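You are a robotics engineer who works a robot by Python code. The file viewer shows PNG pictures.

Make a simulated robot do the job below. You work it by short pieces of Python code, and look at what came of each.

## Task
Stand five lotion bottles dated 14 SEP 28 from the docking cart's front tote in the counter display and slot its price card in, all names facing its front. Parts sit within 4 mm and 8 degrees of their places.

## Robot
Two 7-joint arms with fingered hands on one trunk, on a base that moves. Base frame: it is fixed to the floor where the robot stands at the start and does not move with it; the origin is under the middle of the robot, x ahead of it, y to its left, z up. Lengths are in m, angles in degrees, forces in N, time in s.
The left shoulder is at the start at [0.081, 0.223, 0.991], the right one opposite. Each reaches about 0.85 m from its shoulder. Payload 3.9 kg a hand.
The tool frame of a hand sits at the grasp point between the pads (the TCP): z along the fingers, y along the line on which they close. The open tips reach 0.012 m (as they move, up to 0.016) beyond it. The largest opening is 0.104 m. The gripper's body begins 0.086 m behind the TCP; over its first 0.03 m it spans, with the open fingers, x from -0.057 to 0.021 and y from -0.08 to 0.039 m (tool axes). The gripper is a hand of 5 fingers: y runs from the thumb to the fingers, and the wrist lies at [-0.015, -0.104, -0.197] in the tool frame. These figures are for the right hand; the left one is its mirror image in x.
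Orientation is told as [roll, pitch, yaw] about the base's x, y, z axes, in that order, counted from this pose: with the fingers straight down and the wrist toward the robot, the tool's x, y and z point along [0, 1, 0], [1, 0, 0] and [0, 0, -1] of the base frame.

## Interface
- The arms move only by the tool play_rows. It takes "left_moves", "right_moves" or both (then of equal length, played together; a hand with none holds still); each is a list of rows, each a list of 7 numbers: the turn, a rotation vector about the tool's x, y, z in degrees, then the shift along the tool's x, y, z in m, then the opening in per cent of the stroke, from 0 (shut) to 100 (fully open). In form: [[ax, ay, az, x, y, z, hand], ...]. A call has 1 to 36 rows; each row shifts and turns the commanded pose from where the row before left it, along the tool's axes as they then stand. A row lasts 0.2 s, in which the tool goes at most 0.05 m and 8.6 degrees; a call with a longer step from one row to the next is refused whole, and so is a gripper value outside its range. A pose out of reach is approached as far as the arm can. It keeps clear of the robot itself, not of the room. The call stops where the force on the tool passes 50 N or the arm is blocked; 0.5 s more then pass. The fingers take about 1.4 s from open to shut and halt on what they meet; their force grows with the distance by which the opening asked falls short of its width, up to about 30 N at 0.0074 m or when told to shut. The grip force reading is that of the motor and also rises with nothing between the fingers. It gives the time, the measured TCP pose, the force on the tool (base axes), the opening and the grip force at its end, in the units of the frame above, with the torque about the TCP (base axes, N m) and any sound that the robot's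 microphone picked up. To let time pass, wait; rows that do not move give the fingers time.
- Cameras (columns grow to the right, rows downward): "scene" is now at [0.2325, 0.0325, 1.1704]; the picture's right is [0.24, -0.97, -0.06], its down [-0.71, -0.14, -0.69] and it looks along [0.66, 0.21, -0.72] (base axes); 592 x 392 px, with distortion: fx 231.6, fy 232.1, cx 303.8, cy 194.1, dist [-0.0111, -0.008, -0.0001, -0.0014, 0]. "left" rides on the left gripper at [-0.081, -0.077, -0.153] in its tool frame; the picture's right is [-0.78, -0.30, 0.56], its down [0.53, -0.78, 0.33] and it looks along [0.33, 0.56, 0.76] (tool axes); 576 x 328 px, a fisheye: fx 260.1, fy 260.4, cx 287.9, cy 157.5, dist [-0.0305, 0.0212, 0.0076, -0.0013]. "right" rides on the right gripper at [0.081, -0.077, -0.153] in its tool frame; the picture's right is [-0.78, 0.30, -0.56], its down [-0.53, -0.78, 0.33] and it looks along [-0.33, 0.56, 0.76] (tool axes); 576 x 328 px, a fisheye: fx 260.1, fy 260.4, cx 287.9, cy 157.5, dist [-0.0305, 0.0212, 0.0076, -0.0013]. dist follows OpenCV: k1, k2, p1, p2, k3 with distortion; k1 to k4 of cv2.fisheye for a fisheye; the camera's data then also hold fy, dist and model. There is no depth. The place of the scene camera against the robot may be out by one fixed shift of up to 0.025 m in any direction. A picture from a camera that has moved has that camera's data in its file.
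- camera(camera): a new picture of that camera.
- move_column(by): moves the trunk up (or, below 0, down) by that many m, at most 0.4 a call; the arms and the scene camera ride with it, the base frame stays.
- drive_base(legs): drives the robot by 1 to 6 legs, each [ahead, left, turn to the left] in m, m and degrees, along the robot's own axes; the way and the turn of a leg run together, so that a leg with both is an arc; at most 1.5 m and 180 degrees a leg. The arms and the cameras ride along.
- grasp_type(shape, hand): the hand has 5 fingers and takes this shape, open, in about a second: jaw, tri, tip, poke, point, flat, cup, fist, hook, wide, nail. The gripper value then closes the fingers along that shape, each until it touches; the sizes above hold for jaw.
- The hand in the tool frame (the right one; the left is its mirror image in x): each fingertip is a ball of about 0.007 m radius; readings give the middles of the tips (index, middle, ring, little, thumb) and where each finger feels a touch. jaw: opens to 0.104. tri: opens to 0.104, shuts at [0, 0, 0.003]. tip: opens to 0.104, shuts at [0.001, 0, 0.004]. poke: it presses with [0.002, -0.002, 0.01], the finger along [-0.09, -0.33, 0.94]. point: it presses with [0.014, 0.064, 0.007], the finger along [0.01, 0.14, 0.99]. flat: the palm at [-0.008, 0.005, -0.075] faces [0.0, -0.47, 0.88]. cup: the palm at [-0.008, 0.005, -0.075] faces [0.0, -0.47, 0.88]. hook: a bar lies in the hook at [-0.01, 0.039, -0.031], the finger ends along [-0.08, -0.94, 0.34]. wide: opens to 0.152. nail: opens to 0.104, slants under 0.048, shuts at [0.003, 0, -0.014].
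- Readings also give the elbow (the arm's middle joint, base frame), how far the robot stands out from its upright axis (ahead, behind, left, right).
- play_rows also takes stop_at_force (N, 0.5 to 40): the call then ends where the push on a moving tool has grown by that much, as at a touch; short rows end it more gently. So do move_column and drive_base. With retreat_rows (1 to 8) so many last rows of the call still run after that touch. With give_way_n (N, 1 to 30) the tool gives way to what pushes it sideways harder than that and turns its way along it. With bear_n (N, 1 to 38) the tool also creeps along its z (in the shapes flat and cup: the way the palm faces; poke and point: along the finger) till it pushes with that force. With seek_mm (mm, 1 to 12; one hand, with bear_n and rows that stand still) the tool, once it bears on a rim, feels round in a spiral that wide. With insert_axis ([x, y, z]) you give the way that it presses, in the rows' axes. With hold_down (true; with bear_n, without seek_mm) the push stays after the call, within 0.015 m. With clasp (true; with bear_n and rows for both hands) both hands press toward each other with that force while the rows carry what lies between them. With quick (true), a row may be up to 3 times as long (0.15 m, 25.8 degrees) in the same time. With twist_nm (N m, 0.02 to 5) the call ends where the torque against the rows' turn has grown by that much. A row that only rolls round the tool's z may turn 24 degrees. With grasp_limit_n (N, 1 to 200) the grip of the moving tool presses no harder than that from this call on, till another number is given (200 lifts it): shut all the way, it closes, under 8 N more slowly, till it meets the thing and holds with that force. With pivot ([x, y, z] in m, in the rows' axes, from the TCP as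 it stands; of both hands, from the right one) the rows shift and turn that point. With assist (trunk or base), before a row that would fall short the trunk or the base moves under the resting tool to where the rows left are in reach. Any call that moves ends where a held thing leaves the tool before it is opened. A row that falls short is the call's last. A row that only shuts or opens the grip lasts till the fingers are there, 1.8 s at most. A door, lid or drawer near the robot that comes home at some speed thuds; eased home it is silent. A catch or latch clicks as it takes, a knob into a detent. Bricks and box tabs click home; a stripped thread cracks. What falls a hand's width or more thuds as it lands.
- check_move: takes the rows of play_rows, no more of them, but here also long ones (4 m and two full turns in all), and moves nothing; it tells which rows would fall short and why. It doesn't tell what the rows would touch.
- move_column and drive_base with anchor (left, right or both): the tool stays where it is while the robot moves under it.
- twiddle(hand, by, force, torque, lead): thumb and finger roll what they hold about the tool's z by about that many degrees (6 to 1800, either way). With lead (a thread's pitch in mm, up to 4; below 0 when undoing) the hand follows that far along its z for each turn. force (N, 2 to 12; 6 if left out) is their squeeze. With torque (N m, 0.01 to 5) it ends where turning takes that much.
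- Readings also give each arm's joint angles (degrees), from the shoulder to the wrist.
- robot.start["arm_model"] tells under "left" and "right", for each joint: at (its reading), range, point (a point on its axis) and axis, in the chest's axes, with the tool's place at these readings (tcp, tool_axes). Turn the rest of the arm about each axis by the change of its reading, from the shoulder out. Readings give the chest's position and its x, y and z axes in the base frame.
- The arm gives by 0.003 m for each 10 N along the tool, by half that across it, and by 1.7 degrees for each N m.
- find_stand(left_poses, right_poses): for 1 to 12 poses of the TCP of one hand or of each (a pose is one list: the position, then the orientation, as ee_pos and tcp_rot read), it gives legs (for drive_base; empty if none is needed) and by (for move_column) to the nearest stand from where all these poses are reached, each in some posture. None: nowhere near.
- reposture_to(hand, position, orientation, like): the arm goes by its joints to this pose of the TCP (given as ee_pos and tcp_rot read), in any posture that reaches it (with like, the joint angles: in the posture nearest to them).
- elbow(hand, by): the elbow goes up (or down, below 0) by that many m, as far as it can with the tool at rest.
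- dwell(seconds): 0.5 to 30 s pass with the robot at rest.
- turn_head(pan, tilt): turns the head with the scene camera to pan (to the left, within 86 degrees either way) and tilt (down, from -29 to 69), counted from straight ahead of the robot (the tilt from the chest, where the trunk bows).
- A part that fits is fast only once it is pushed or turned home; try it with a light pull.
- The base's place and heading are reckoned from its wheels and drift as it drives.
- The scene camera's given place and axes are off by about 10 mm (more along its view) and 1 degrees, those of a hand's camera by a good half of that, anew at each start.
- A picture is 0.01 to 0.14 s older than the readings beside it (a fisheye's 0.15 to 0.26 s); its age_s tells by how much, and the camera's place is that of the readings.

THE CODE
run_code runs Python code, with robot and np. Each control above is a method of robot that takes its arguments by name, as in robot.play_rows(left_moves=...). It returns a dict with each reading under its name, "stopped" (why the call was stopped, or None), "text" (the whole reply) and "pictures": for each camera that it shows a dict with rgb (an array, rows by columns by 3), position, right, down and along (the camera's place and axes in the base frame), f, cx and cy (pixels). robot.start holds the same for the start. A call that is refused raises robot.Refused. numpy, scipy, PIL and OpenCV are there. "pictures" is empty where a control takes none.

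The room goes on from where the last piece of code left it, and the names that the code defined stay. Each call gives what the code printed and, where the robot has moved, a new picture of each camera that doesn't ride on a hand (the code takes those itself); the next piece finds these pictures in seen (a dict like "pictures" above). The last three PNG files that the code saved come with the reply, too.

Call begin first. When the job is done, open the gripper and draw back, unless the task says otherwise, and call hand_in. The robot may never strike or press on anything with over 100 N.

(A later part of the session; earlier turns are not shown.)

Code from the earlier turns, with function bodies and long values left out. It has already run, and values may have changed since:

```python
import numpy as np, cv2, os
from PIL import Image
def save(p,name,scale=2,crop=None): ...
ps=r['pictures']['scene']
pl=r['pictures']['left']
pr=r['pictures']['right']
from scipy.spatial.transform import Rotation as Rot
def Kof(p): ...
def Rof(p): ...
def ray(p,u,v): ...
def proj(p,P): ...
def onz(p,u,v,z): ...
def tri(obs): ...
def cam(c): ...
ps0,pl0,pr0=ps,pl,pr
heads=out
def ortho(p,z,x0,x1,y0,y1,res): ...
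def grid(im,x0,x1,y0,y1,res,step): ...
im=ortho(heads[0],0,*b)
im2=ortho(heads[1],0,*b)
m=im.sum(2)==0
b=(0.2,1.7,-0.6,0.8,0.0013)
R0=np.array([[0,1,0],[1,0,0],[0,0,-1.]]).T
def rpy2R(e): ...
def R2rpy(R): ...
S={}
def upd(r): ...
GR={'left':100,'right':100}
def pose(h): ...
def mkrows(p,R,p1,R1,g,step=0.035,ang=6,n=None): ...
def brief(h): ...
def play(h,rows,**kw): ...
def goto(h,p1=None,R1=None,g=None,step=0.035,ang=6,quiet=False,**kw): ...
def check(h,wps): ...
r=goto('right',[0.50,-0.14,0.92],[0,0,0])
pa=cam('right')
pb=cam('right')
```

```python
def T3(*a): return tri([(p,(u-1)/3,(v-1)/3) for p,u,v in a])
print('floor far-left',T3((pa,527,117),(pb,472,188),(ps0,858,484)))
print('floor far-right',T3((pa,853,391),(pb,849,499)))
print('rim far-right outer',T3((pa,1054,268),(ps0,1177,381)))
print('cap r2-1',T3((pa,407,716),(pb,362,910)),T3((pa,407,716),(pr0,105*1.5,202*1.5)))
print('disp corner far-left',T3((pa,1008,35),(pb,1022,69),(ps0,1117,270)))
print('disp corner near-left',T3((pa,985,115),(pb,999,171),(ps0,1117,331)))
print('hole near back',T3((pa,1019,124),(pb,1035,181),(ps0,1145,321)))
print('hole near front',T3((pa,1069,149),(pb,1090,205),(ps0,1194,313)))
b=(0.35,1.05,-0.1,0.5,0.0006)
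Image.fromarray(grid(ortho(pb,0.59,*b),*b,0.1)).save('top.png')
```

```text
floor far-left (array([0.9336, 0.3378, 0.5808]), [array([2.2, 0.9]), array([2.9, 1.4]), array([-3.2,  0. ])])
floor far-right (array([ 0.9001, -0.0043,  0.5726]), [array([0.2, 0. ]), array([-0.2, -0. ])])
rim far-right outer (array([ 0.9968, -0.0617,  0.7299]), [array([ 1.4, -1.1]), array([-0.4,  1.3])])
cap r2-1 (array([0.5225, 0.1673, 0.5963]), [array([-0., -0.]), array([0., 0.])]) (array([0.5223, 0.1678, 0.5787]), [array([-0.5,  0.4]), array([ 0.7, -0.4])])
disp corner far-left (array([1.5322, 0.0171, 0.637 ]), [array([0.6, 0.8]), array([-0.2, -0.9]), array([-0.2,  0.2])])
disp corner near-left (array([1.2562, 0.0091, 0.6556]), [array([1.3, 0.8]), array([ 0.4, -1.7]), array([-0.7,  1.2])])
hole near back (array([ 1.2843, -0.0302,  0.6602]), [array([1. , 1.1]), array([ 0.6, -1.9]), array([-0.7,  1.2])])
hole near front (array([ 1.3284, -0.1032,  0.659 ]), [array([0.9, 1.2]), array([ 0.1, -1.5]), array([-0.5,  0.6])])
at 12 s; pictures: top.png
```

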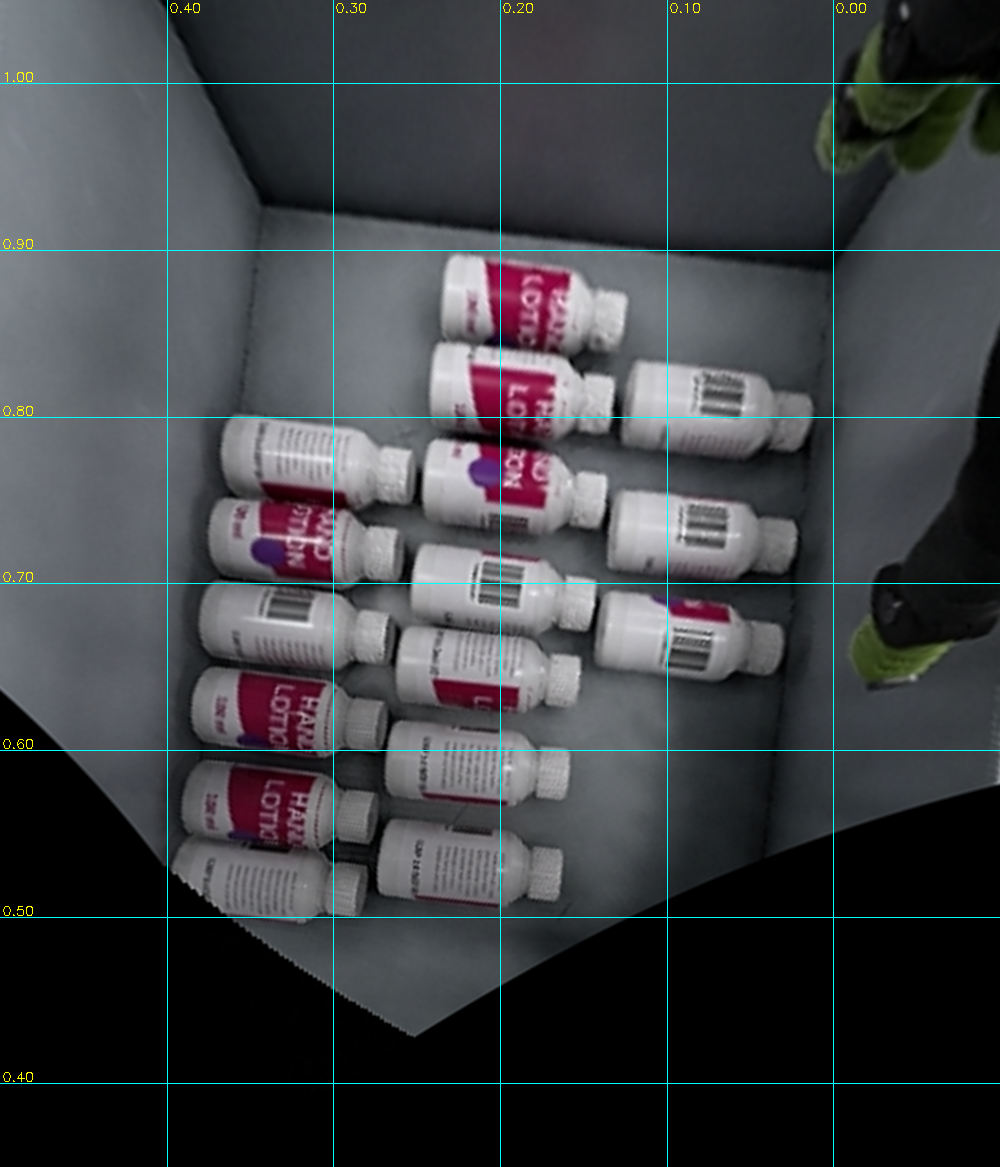

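```python
def orthoL(p,z,c,w,h,res,yaw=0):
    # view in which bottle text reads upright: image up = cap direction (-y), right = -x
    a=np.radians(yaw); up=np.array([np.sin(a),-np.cos(a),0]); rt=np.array([-np.cos(a),-np.sin(a),0])
    us=np.arange(-w/2,w/2,res); vs=np.arange(h/2,-h/2,-res); U,V=np.meshgrid(us,vs)
    P=np.array([c[0],c[1],z])+U.reshape(-1,1)*rt+V.reshape(-1,1)*up
    uv=proj(p,P)
    return cv2.remap(p['rgb'],uv[:,0].reshape(U.shape).astype('f4'),uv[:,1].reshape(U.shape).astype('f4'),cv2.INTER_LANCZOS4)
goto('right',[0.64,0.15,0.76],[0,0,-6])
pc=cam('right')
goto('right',[0.64,0.17,0.67],[0,0,-6],stop_at_force=8)
pd=cam('right'); save(pd,'a.png',3)
Image.fromarray(orthoL(pd,0.612,(0.6,0.28),0.3,0.24,0.0002,-6)).save('b.png')
```

```text
right t 13.7 pos [0.6417, 0.151, 0.7592] rpy [0.0, 0.0, -6.0] F [0.1, 0.4, -0.2] w 0.1038 gf 0.1 J [101.2, -14.2, -91.6, 52.0, 51.9, -77.2, 77.3] elb [0.39, -0.1234, 0.9727] STOP: None
right t 17.6 pos [0.6404, 0.1696, 0.6712] rpy [0.0, 0.1, -5.9] F [-0.1, 0.4, 0.1] w 0.1038 gf 0.1 J [91.6, -20.6, -94.9, 39.6, 46.1, -68.8, 77.4] elb [0.3752, -0.0855, 0.9243] STOP: None
at 18 s; pictures: scene, a.png, b.png
```

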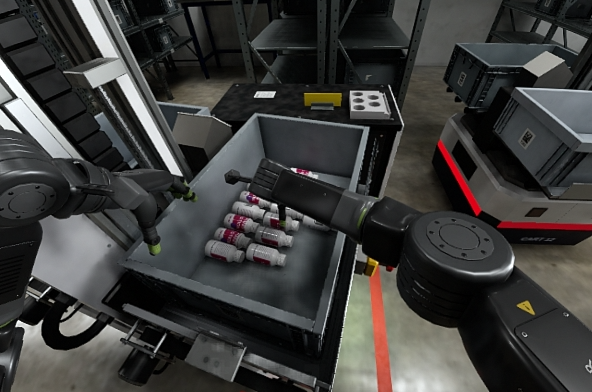

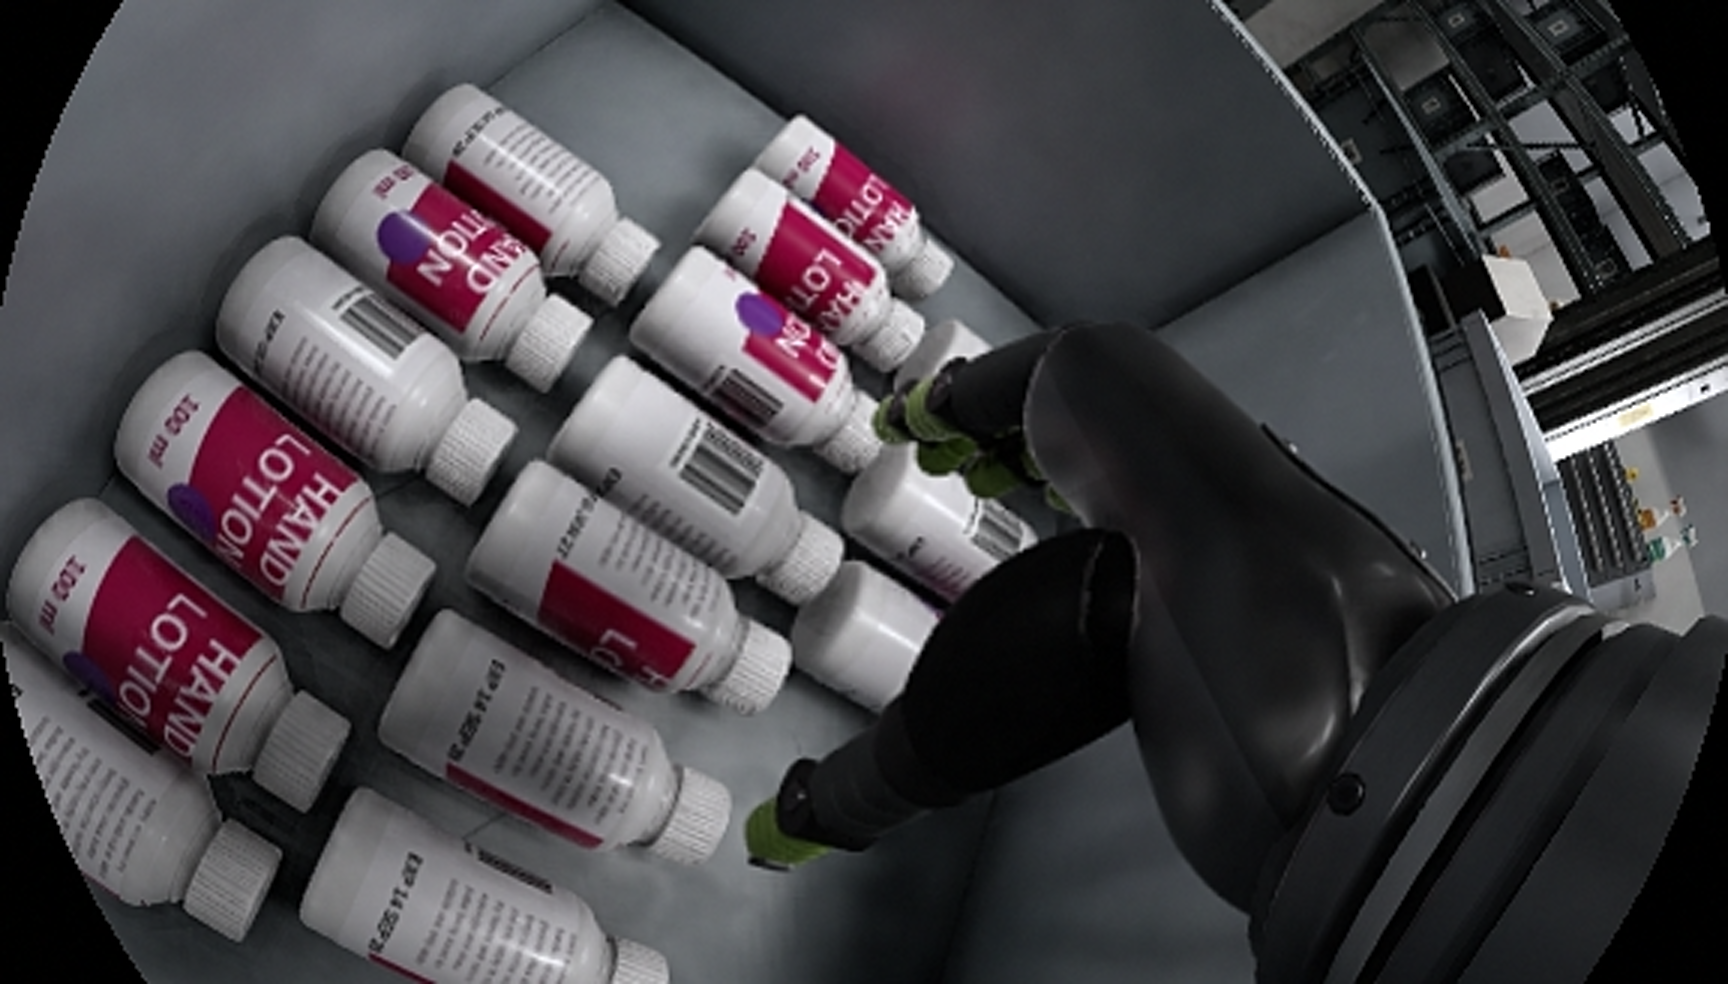

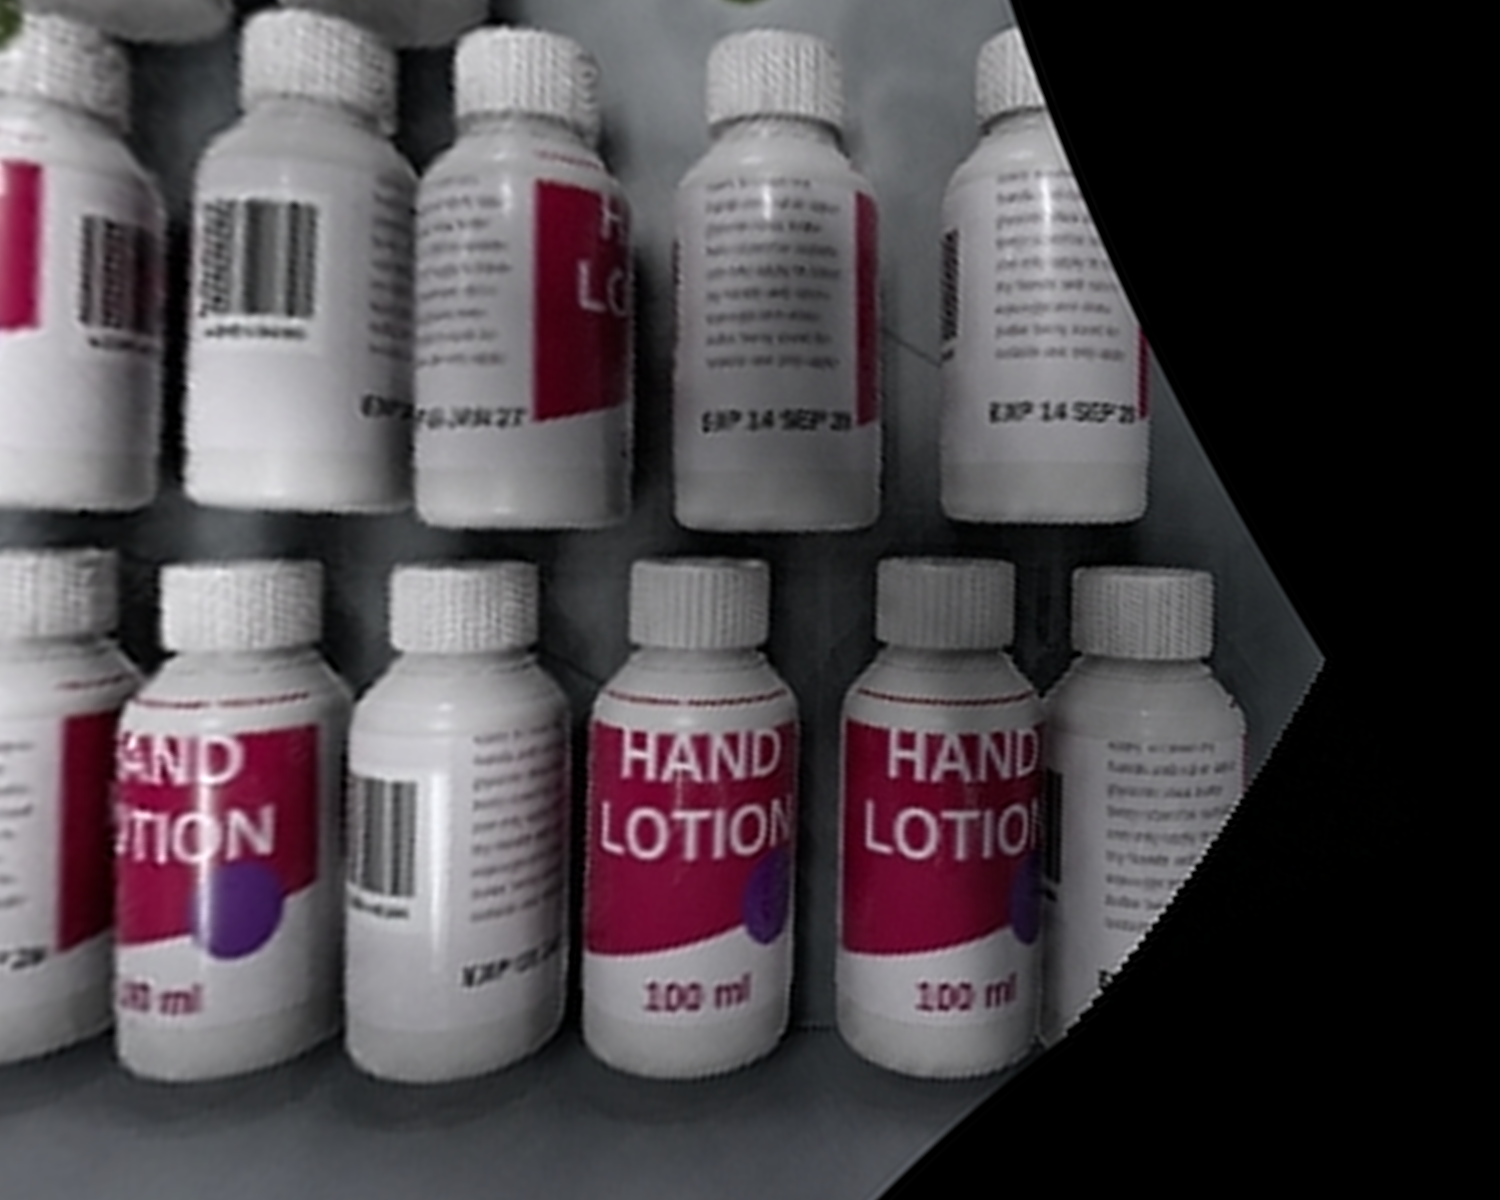

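```python
AM=robot.start['arm_model']
def fk(h,q=None,st=None):
    st=st or S
    m=AM[h]; q=np.array(st[h+'_joint angles'] if q is None else q)
    R=np.eye(3); t=np.zeros(3); pts=[]; axs=[]
    for i in range(7):
        p=np.array(m['point'][i]); a=np.array(m['axis'][i]); a=a/np.linalg.norm(a)
        pts.append(R@p+t); axs.append(R@a)
        Ri=Rot.from_rotvec(a*np.radians(q[i]-m['at'][i])).as_matrix()
        t=t+R@(p-Ri@p); R=R@Ri
    pts.append(R@np.array(m['tcp'])+t); T=R@np.array(m['tool_axes']).T
    C=np.array(st['chest axes']).T; c=np.array(st['chest position'])
    return np.array(pts)@C.T+c, C@T, np.array(axs)@C.T
print(fk('right')[0]); print(fk('left')[0])
goto('right',[0.62,0.12,0.86],[0,0,-6])
check('left',[([0.46,0.31,1.02],[0,-35,0])])
goto('left',[0.46,0.31,1.02],[0,-35,0])
r=upd(robot.move_column(by=-0.07)); print(r['text'])
```

```text
[[ 0.082  -0.1516  0.9916]
 [ 0.082  -0.2211  0.9916]
 [ 0.1716 -0.1866  0.971 ]
 [ 0.3736 -0.0873  0.9228]
 [ 0.4366 -0.0134  0.9042]
 [ 0.5338  0.1646  0.8702]
 [ 0.5667  0.1612  0.8262]
 [ 0.6388  0.169   0.6727]]
[[0.082  0.1555 0.9912]
 [0.082  0.225  0.9911]
 [0.1061 0.3042 0.9381]
 [0.1798 0.49   0.8239]
 [0.2405 0.4509 0.8913]
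 [0.3361 0.3418 1.0371]
 [0.3692 0.3418 0.9932]
 [0.4405 0.3268 0.8399]]
right t 19.3 pos [0.6178, 0.1221, 0.8598] rpy [0.0, 0.0, -6.0] F [-0.3, 0.0, -0.1] w 0.1038 gf 0.1 J [110.4, -6.5, -85.2, 66.2, 57.4, -88.2, 77.8] elb [0.4028, -0.1664, 1.0251] STOP: None
every row is in reach
left fingertips at the last pose, as now bent (base frame): [[0.508, 0.302, 1.052], [0.509, 0.319, 1.052], [0.507, 0.336, 1.056], [0.494, 0.351, 1.07], [0.411, 0.308, 0.986]]
left t 21.0 pos [0.4588, 0.3093, 1.02] rpy [0.1, -35.3, -0.1] F [-1.1, -0.2, 0.2] w 0.1039 gf 0.1 J [58.2, 62.1, 6.0, 142.7, 55.5, -95.0, 42.3] elb [0.1984, 0.5136, 0.8971] STOP: None
t: 22.4
left_ee_pos: [0.4771, 0.31, 0.9201]
left_tcp_rot: [-0.1, -31.4, 0.1]
left_contact_force: [0.1, 0.3, 0.0]
left_ft_torque: [0.01, -0.01, 0.02]
left_grip_width: 0.1039
left_gripper_force: 0.0
left_shape: jaw
left_fingertips: [[-0.0062, 0.0582, 0.0033], [0.0113, 0.0594, 0.0043], [0.0277, 0.0592, -0.0003], [0.0433, 0.0574, -0.0186], [-0.0001, -0.0594, 0.0024]]
left_joint angles: [60.9, 74.3, 8.5, 144.3, 63.5, -88.3, 49.3]
left_elbow: [0.1866, 0.5408, 0.848]
right_ee_pos: [0.6158, 0.1214, 0.7932]
right_tcp_rot: [-0.1, -0.4, -6.1]
right_contact_force: [-0.5, -0.1, 0.5]
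right_ft_torque: [0.0, -0.04, -0.03]
right_grip_width: 0.1038
right_gripper_force: 0.0
right_shape: jaw
right_fingertips: [[0.006, 0.0579, 0.0031], [-0.0113, 0.0596, 0.0033], [-0.0279, 0.0594, 0.0005], [-0.0428, 0.0569, -0.0195], [-0.0002, -0.0595, 0.002]]
right_joint angles: [98.9, -13.0, -54.3, 75.9, 23.2, -111.0, 64.1]
right_elbow: [0.4287, -0.1367, 0.8356]
trunk travel left (down, up): [-0.054, 0.337]
robot x, y, heading: [0.001, -0.001, 0.2]
stands out: [0.691, 0.456, 0.618, 0.287]
chest position: [0.0846, 0.003, 0.9168]
chest axes: [[0.9205, -0.001, -0.3908], [0.0001, 1.0, -0.0023], [0.3908, 0.0021, 0.9205]]
head pan, tilt: [10.0, 31.9]
the left hand was carried 0.018 m aside
at 22 s; pictures: scene
```

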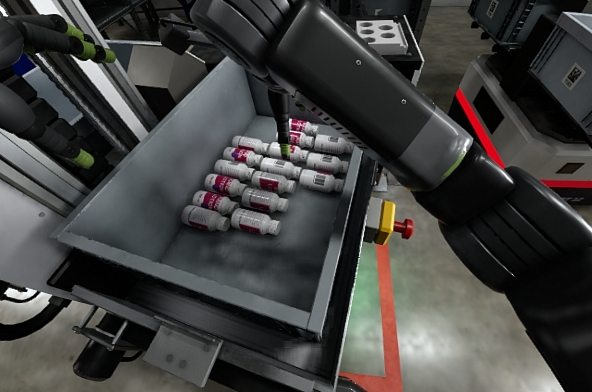

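```python
r=upd(robot.elbow(hand='right',by=0.15)); brief('right')
views=[pa,pb,pc,pd,pr0]
goto('right',[0.74,0.17,0.76],[0,0,-6])
views.append(cam('right'))
goto('right',[0.76,0.18,0.66],[0,-5,-6],stop_at_force=8)
pe=cam('right'); views.append(pe); save(pe,'a.png',3)
Image.fromarray(orthoL(pe,0.612,(0.73,0.22),0.3,0.36,0.00025,-6)).save('b.png')
print(fk('right')[0])
```

```text
right t 24.0 pos [0.6162, 0.1202, 0.7894] rpy [-0.1, -0.1, -6.3] F [0.3, -0.8, -0.2] w 0.1038 gf 0.1 J [128.7, -4.4, -93.9, 75.7, 69.2, -86.6, 87.1] elb [0.433, -0.1765, 0.9914] STOP: None
right t 25.0 pos [0.7067, 0.156, 0.77] rpy [-0.1, 0.1, -6.3] F [-0.3, 0.5, 0.7] w 0.1038 gf 0.0 J [121.9, -20.3, -91.8, 36.4, 65.4, -77.3, 65.7] elb [0.4177, -0.0924, 0.9469] STOP: None
right t 26.0 pos [0.7109, 0.1595, 0.7601] rpy [-0.1, -0.4, -5.6] F [0.3, 0.2, 0.0] w 0.1038 gf 0.0 J [120.7, -20.8, -92.2, 35.4, 64.5, -75.7, 65.4] elb [0.4188, -0.0879, 0.9431] STOP: None
[[ 0.1214 -0.1527  0.9023]
 [ 0.1213 -0.2222  0.9024]
 [ 0.2124 -0.1874  0.9145]
 [ 0.418  -0.0872  0.9411]
 [ 0.488  -0.0179  0.9489]
 [ 0.6019  0.153   0.9593]
 [ 0.6354  0.1497  0.9157]
 [ 0.7093  0.1576  0.763 ]]
at 26 s; pictures: scene, a.png, b.png
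```

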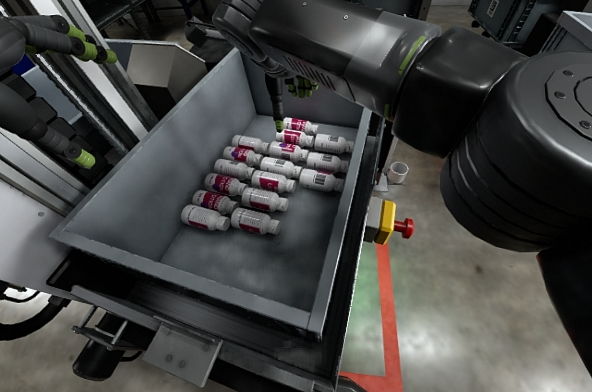

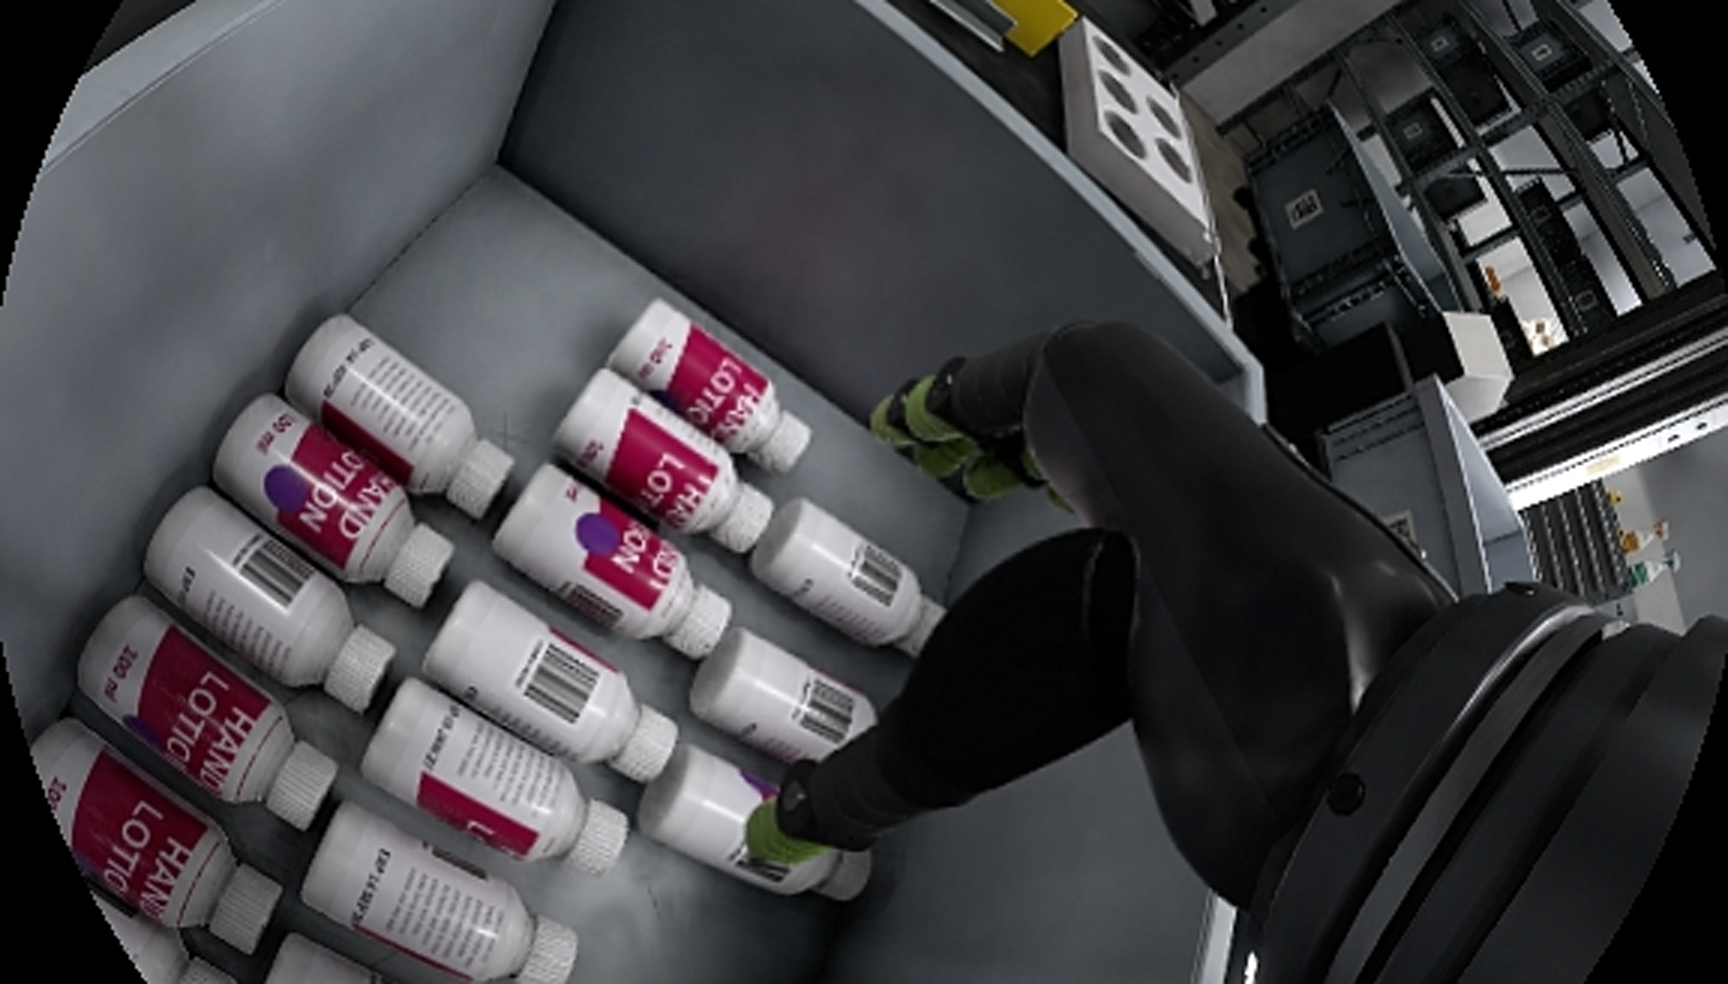

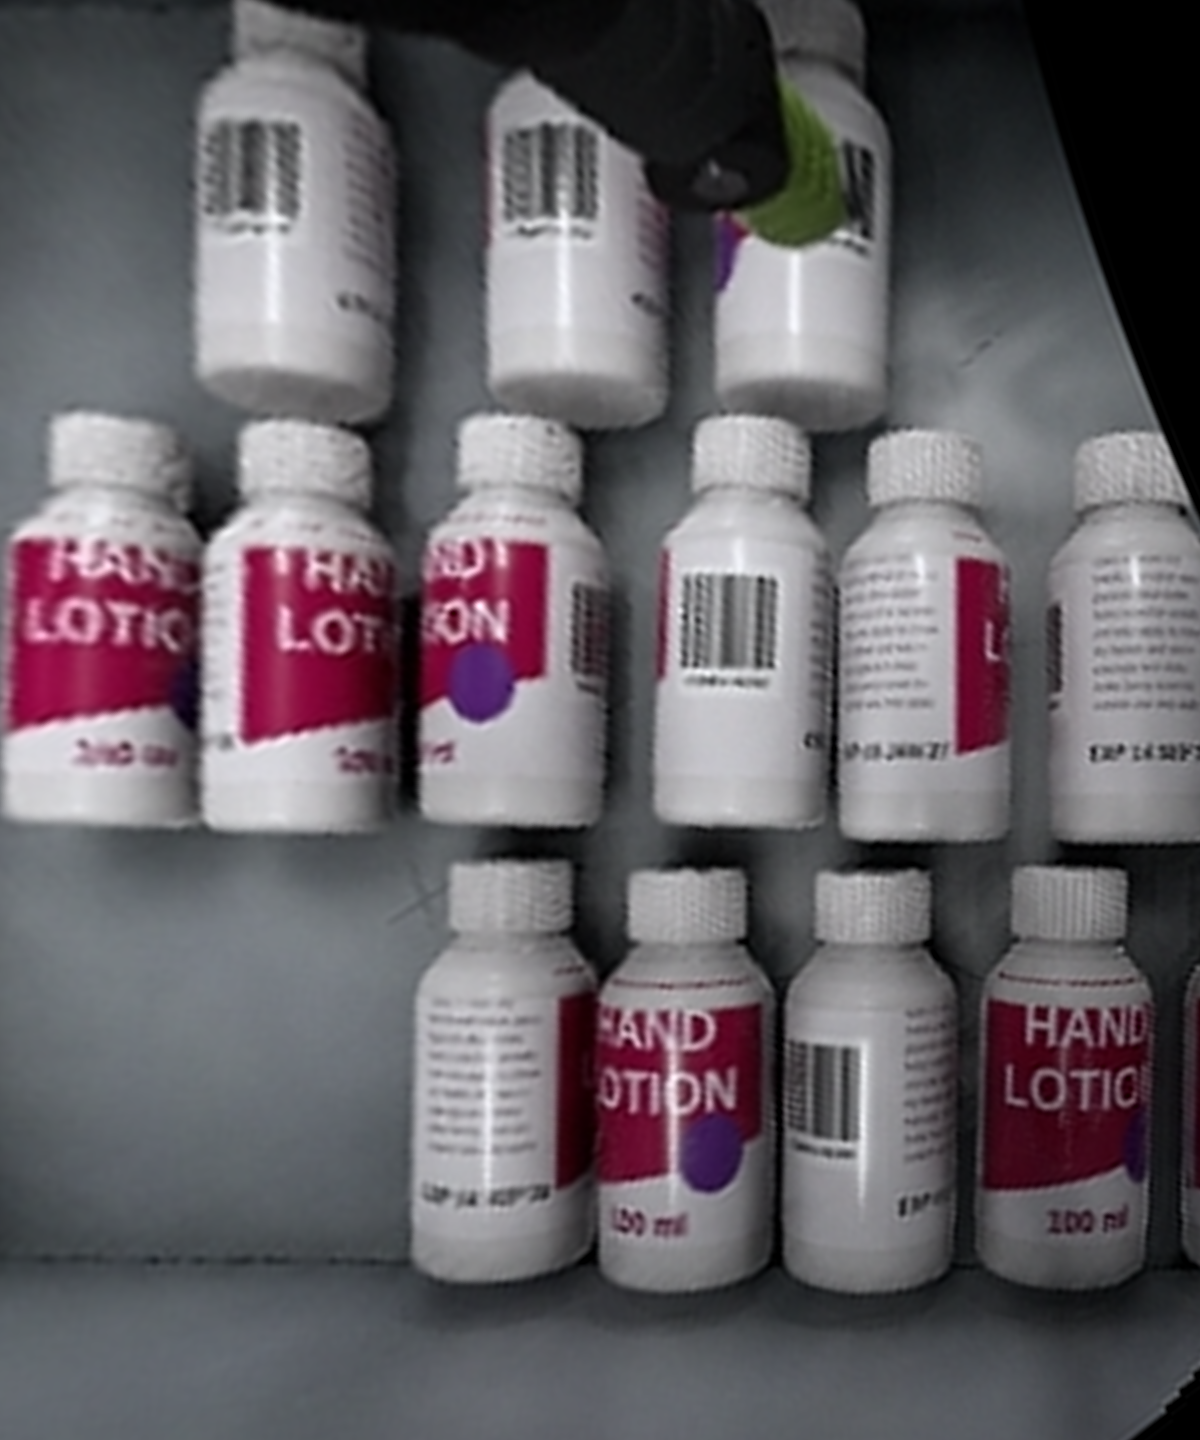

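```python
def reach(h,rows):
    t=robot.check_move(**{h+'_moves':rows[:36]})['text']
    return t.startswith('every row is in reach'),t
def goto(h,p1=None,R1=None,g=None,step=0.035,ang=6,quiet=False,force=False,**kw):
    p,R=pose(h)
    if p1 is None: p1=p
    if R1 is None: R1=R
    R1=np.array(R1,float)
    if R1.shape==(3,): R1=rpy2R(R1)
    if not force:
        ok,t=reach(h,mkrows(p,R,p1,R1,GR[h],n=6))
        if not ok: raise RuntimeError('unreachable: '+t)
    if g is not None: GR[h]=g
    r=play(h,mkrows(p,R,p1,R1,GR[h],step,ang),**kw)
    p2,R2=pose(h); e=np.linalg.norm(p2-p1); ea=np.degrees(Rot.from_matrix(R2.T@R1).magnitude())
    if not quiet or r['stopped'] or e>0.005 or ea>2: brief(h)
    if (e>0.012 or ea>4) and not r['stopped']: raise RuntimeError(f'fell short {e:.4f} {ea:.1f} '+r['text'][-600:])
    return r
def shot(c):
    p=cam(c); p['S']=dict(S); p['cam']=c; return p
cal=[]
for P,e in [([0.62,0.14,0.76],[0,0,-6]),([0.59,0.20,0.72],[0,0,0]),([0.58,0.22,0.67],[0,0,5])]:
    goto('right',P,e,stop_at_force=8 if P[2]<0.73 else None) if P[2]<0.73 else goto('right',P,e)
    cal.append(shot('right'))
print(fk('right')[0])
save(cal[-1],'a.png',3)
Image.fromarray(orthoL(cal[-1],0.612,(0.58,0.29),0.24,0.24,0.0002,-6)).save('b.png')
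```

```text
right t 27.6 pos [0.6197, 0.1384, 0.7578] rpy [0.3, -0.1, -6.3] F [1.2, -0.3, -0.2] w 0.1038 gf 0.1 J [121.9, -7.2, -90.8, 72.8, 61.9, -87.9, 86.8] elb [0.4358, -0.1639, 0.9496] STOP: None
right t 31.1 pos [0.5889, 0.2021, 0.7206] rpy [0.0, -0.2, -0.1] F [-0.5, 1.2, 0.1] w 0.1038 gf 0.1 J [119.2, -15.9, -93.5, 68.3, 60.0, -84.2, 86.8] elb [0.4283, -0.1155, 0.9295] STOP: None
right t 33.7 pos [0.5805, 0.2184, 0.6708] rpy [-0.2, 0.6, 5.0] F [-0.2, -0.5, 0.2] w 0.1038 gf 0.0 J [111.3, -17.5, -93.9, 66.8, 53.3, -80.8, 83.7] elb [0.4263, -0.1059, 0.8932] STOP: None
[[ 0.1214 -0.1518  0.9019]
 [ 0.1214 -0.2213  0.9019]
 [ 0.215  -0.1918  0.8992]
 [ 0.4276 -0.1038  0.8915]
 [ 0.4571 -0.0097  0.885 ]
 [ 0.4771  0.1944  0.8712]
 [ 0.51    0.1972  0.8271]
 [ 0.579   0.2176  0.6734]]
at 34 s; pictures: scene, a.png, b.png
```

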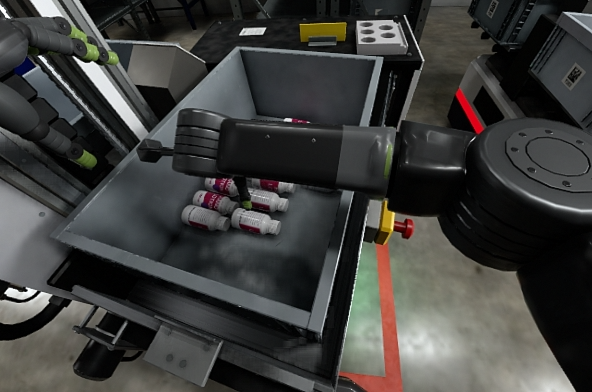

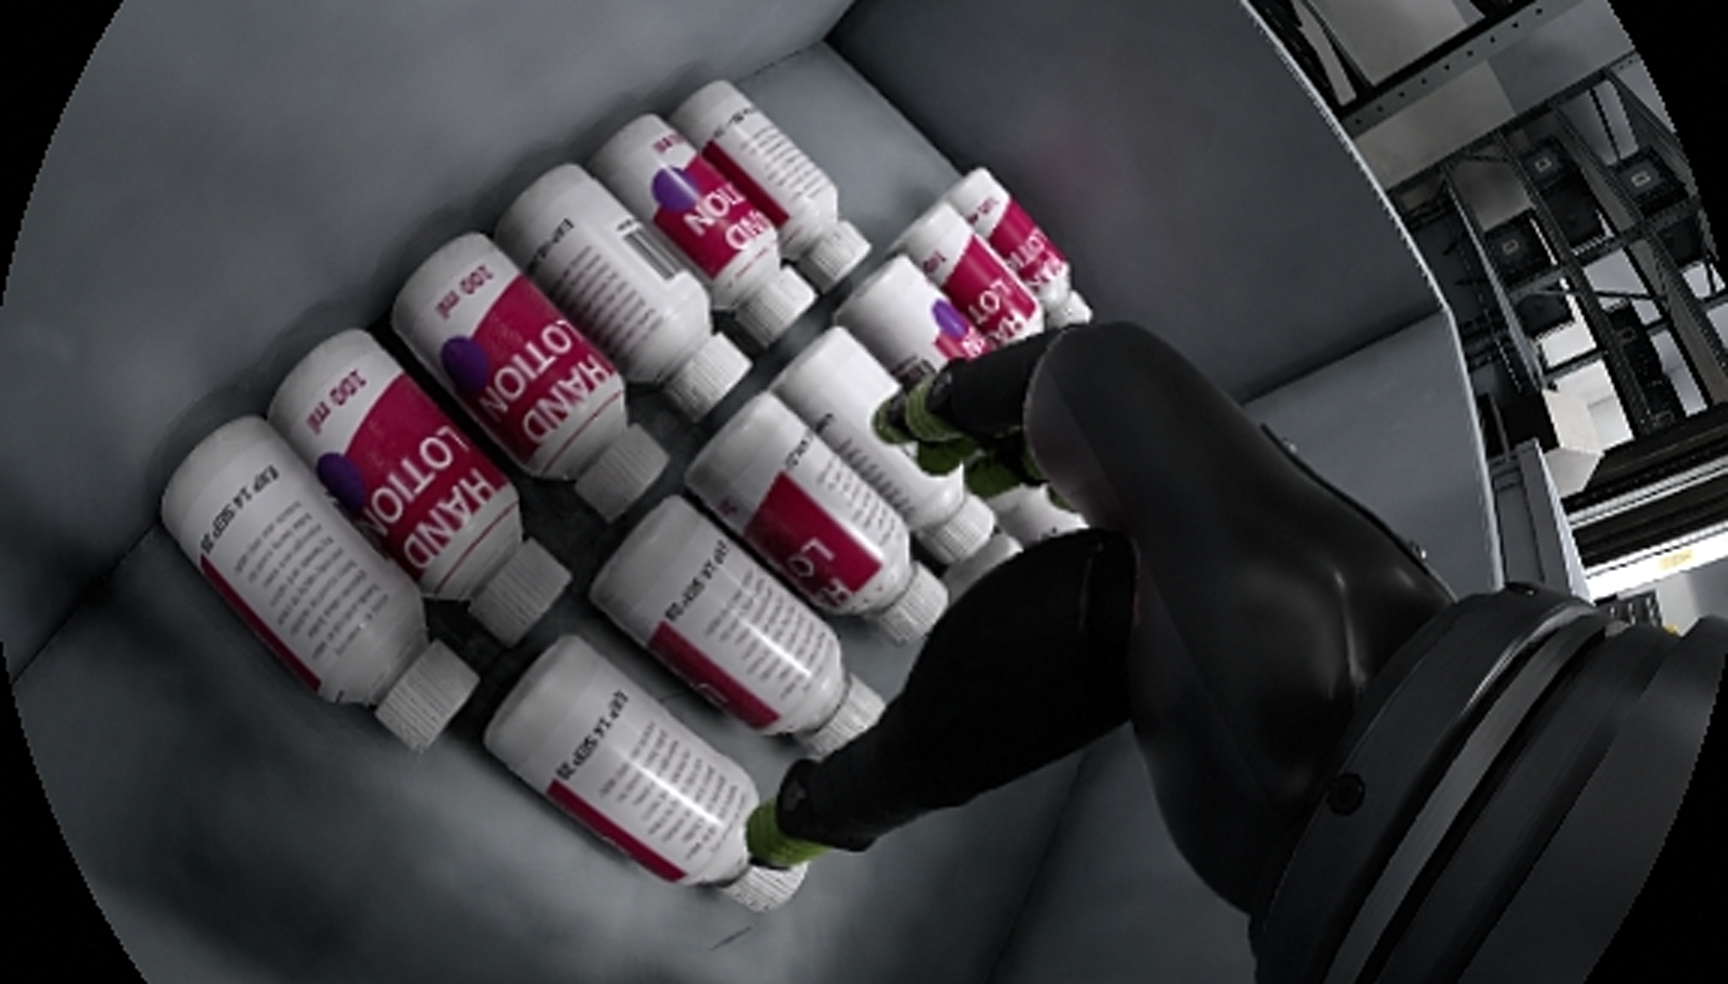

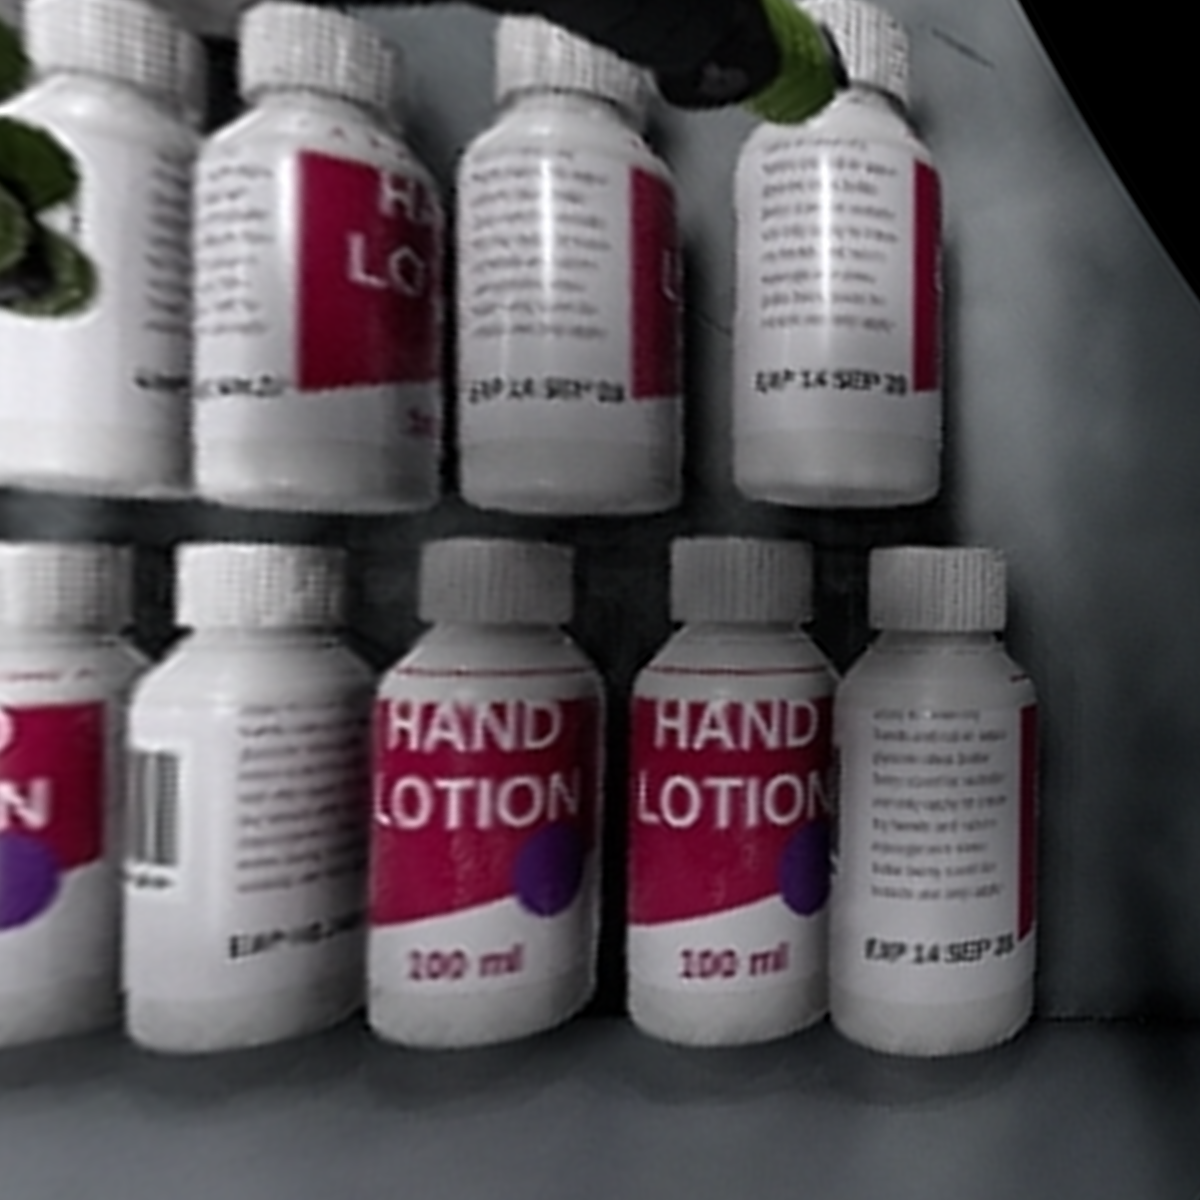

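```python
goto('right',[0.60,0.12,0.85],[0,0,0])
for P,e in [([0.62,0.10,0.84],[0,0,40]),([0.64,0.12,0.84],[0,-15,70]),([0.62,0.12,0.84],[25,-10,30]),([0.66,0.06,0.84],[0,-25,10]),([0.58,0.04,0.84],[15,0,-25]),([0.62,0.04,0.86],[-12,0,20])]:
    try:
        goto('right',P,e); cal.append(shot('right'))
    except RuntimeError as ex: print(P,e,str(ex)[:300])
def mont(ps,name,scale=1,cols=3):
    ims=[cv2.resize(p['rgb'] if isinstance(p,dict) else p,None,fx=scale,fy=scale,interpolation=cv2.INTER_CUBIC) for p in ps]
    H=max(i.shape[0] for i in ims); W=max(i.shape[1] for i in ims)
    ims=[np.pad(i,((0,H-i.shape[0]),(0,W-i.shape[1]),(0,0))) for i in ims]
    while len(ims)%cols: ims.append(np.zeros_like(ims[0]))
    Image.fromarray(np.vstack([np.hstack(ims[i:i+cols]) for i in range(0,len(ims),cols)])).save(name)
mont(cal,'a.png')
```

```text
right t 35.4 pos [0.5986, 0.1201, 0.8527] rpy [0.1, -0.2, 0.1] F [0.4, -0.2, 1.0] w 0.1038 gf 0.0 J [131.9, -2.0, -86.3, 77.9, 71.2, -90.1, 79.3] elb [0.4288, -0.1932, 1.0099] STOP: None
right t 37.3 pos [0.621, 0.1006, 0.8373] rpy [-0.3, -0.2, 40.3] F [-0.5, 0.0, -0.6] w 0.1038 gf 0.1 J [124.5, 9.1, -81.6, 79.7, 79.4, -70.4, 33.4] elb [0.4368, -0.2553, 0.9705] STOP: None
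right t 38.9 pos [0.6402, 0.1202, 0.8396] rpy [0.1, -15.4, 69.7] F [-0.1, 0.3, 0.5] w 0.1038 gf 0.0 J [112.8, 12.1, -70.1, 74.9, 91.8, -57.0, -8.8] elb [0.4431, -0.2722, 0.9078] STOP: None
right t 41.0 pos [0.6187, 0.1177, 0.8404] rpy [24.9, -9.9, 29.9] F [0.0, 0.0, -0.1] w 0.1038 gf 0.0 J [114.4, 17.5, -75.6, 88.5, 75.3, -54.7, 51.0] elb [0.4374, -0.3042, 0.9161] STOP: None
right t 43.2 pos [0.6622, 0.0625, 0.8402] rpy [0.1, -25.1, 9.9] F [-0.8, -0.3, 0.0] w 0.1038 gf 0.1 J [123.2, 14.4, -88.6, 98.5, 39.6, -77.4, 80.6] elb [0.4351, -0.2843, 0.9624] STOP: None
right t 45.3 pos [0.5784, 0.0402, 0.8391] rpy [14.9, 0.0, -24.8] F [1.1, -0.1, -1.0] w 0.1038 gf 0.1 J [126.4, 12.7, -82.8, 100.7, 65.2, -99.3, 113.6] elb [0.4309, -0.2747, 0.9847] STOP: None
right t 47.4 pos [0.6198, 0.0388, 0.8615] rpy [-11.9, 0.4, 20.2] F [-0.6, -0.2, -1.0] w 0.1038 gf 0.0 J [131.4, 10.1, -85.0, 85.5, 71.1, -86.8, 51.4] elb [0.4265, -0.2612, 1.0059] STOP: None
at 47 s; pictures: scene, a.png
```

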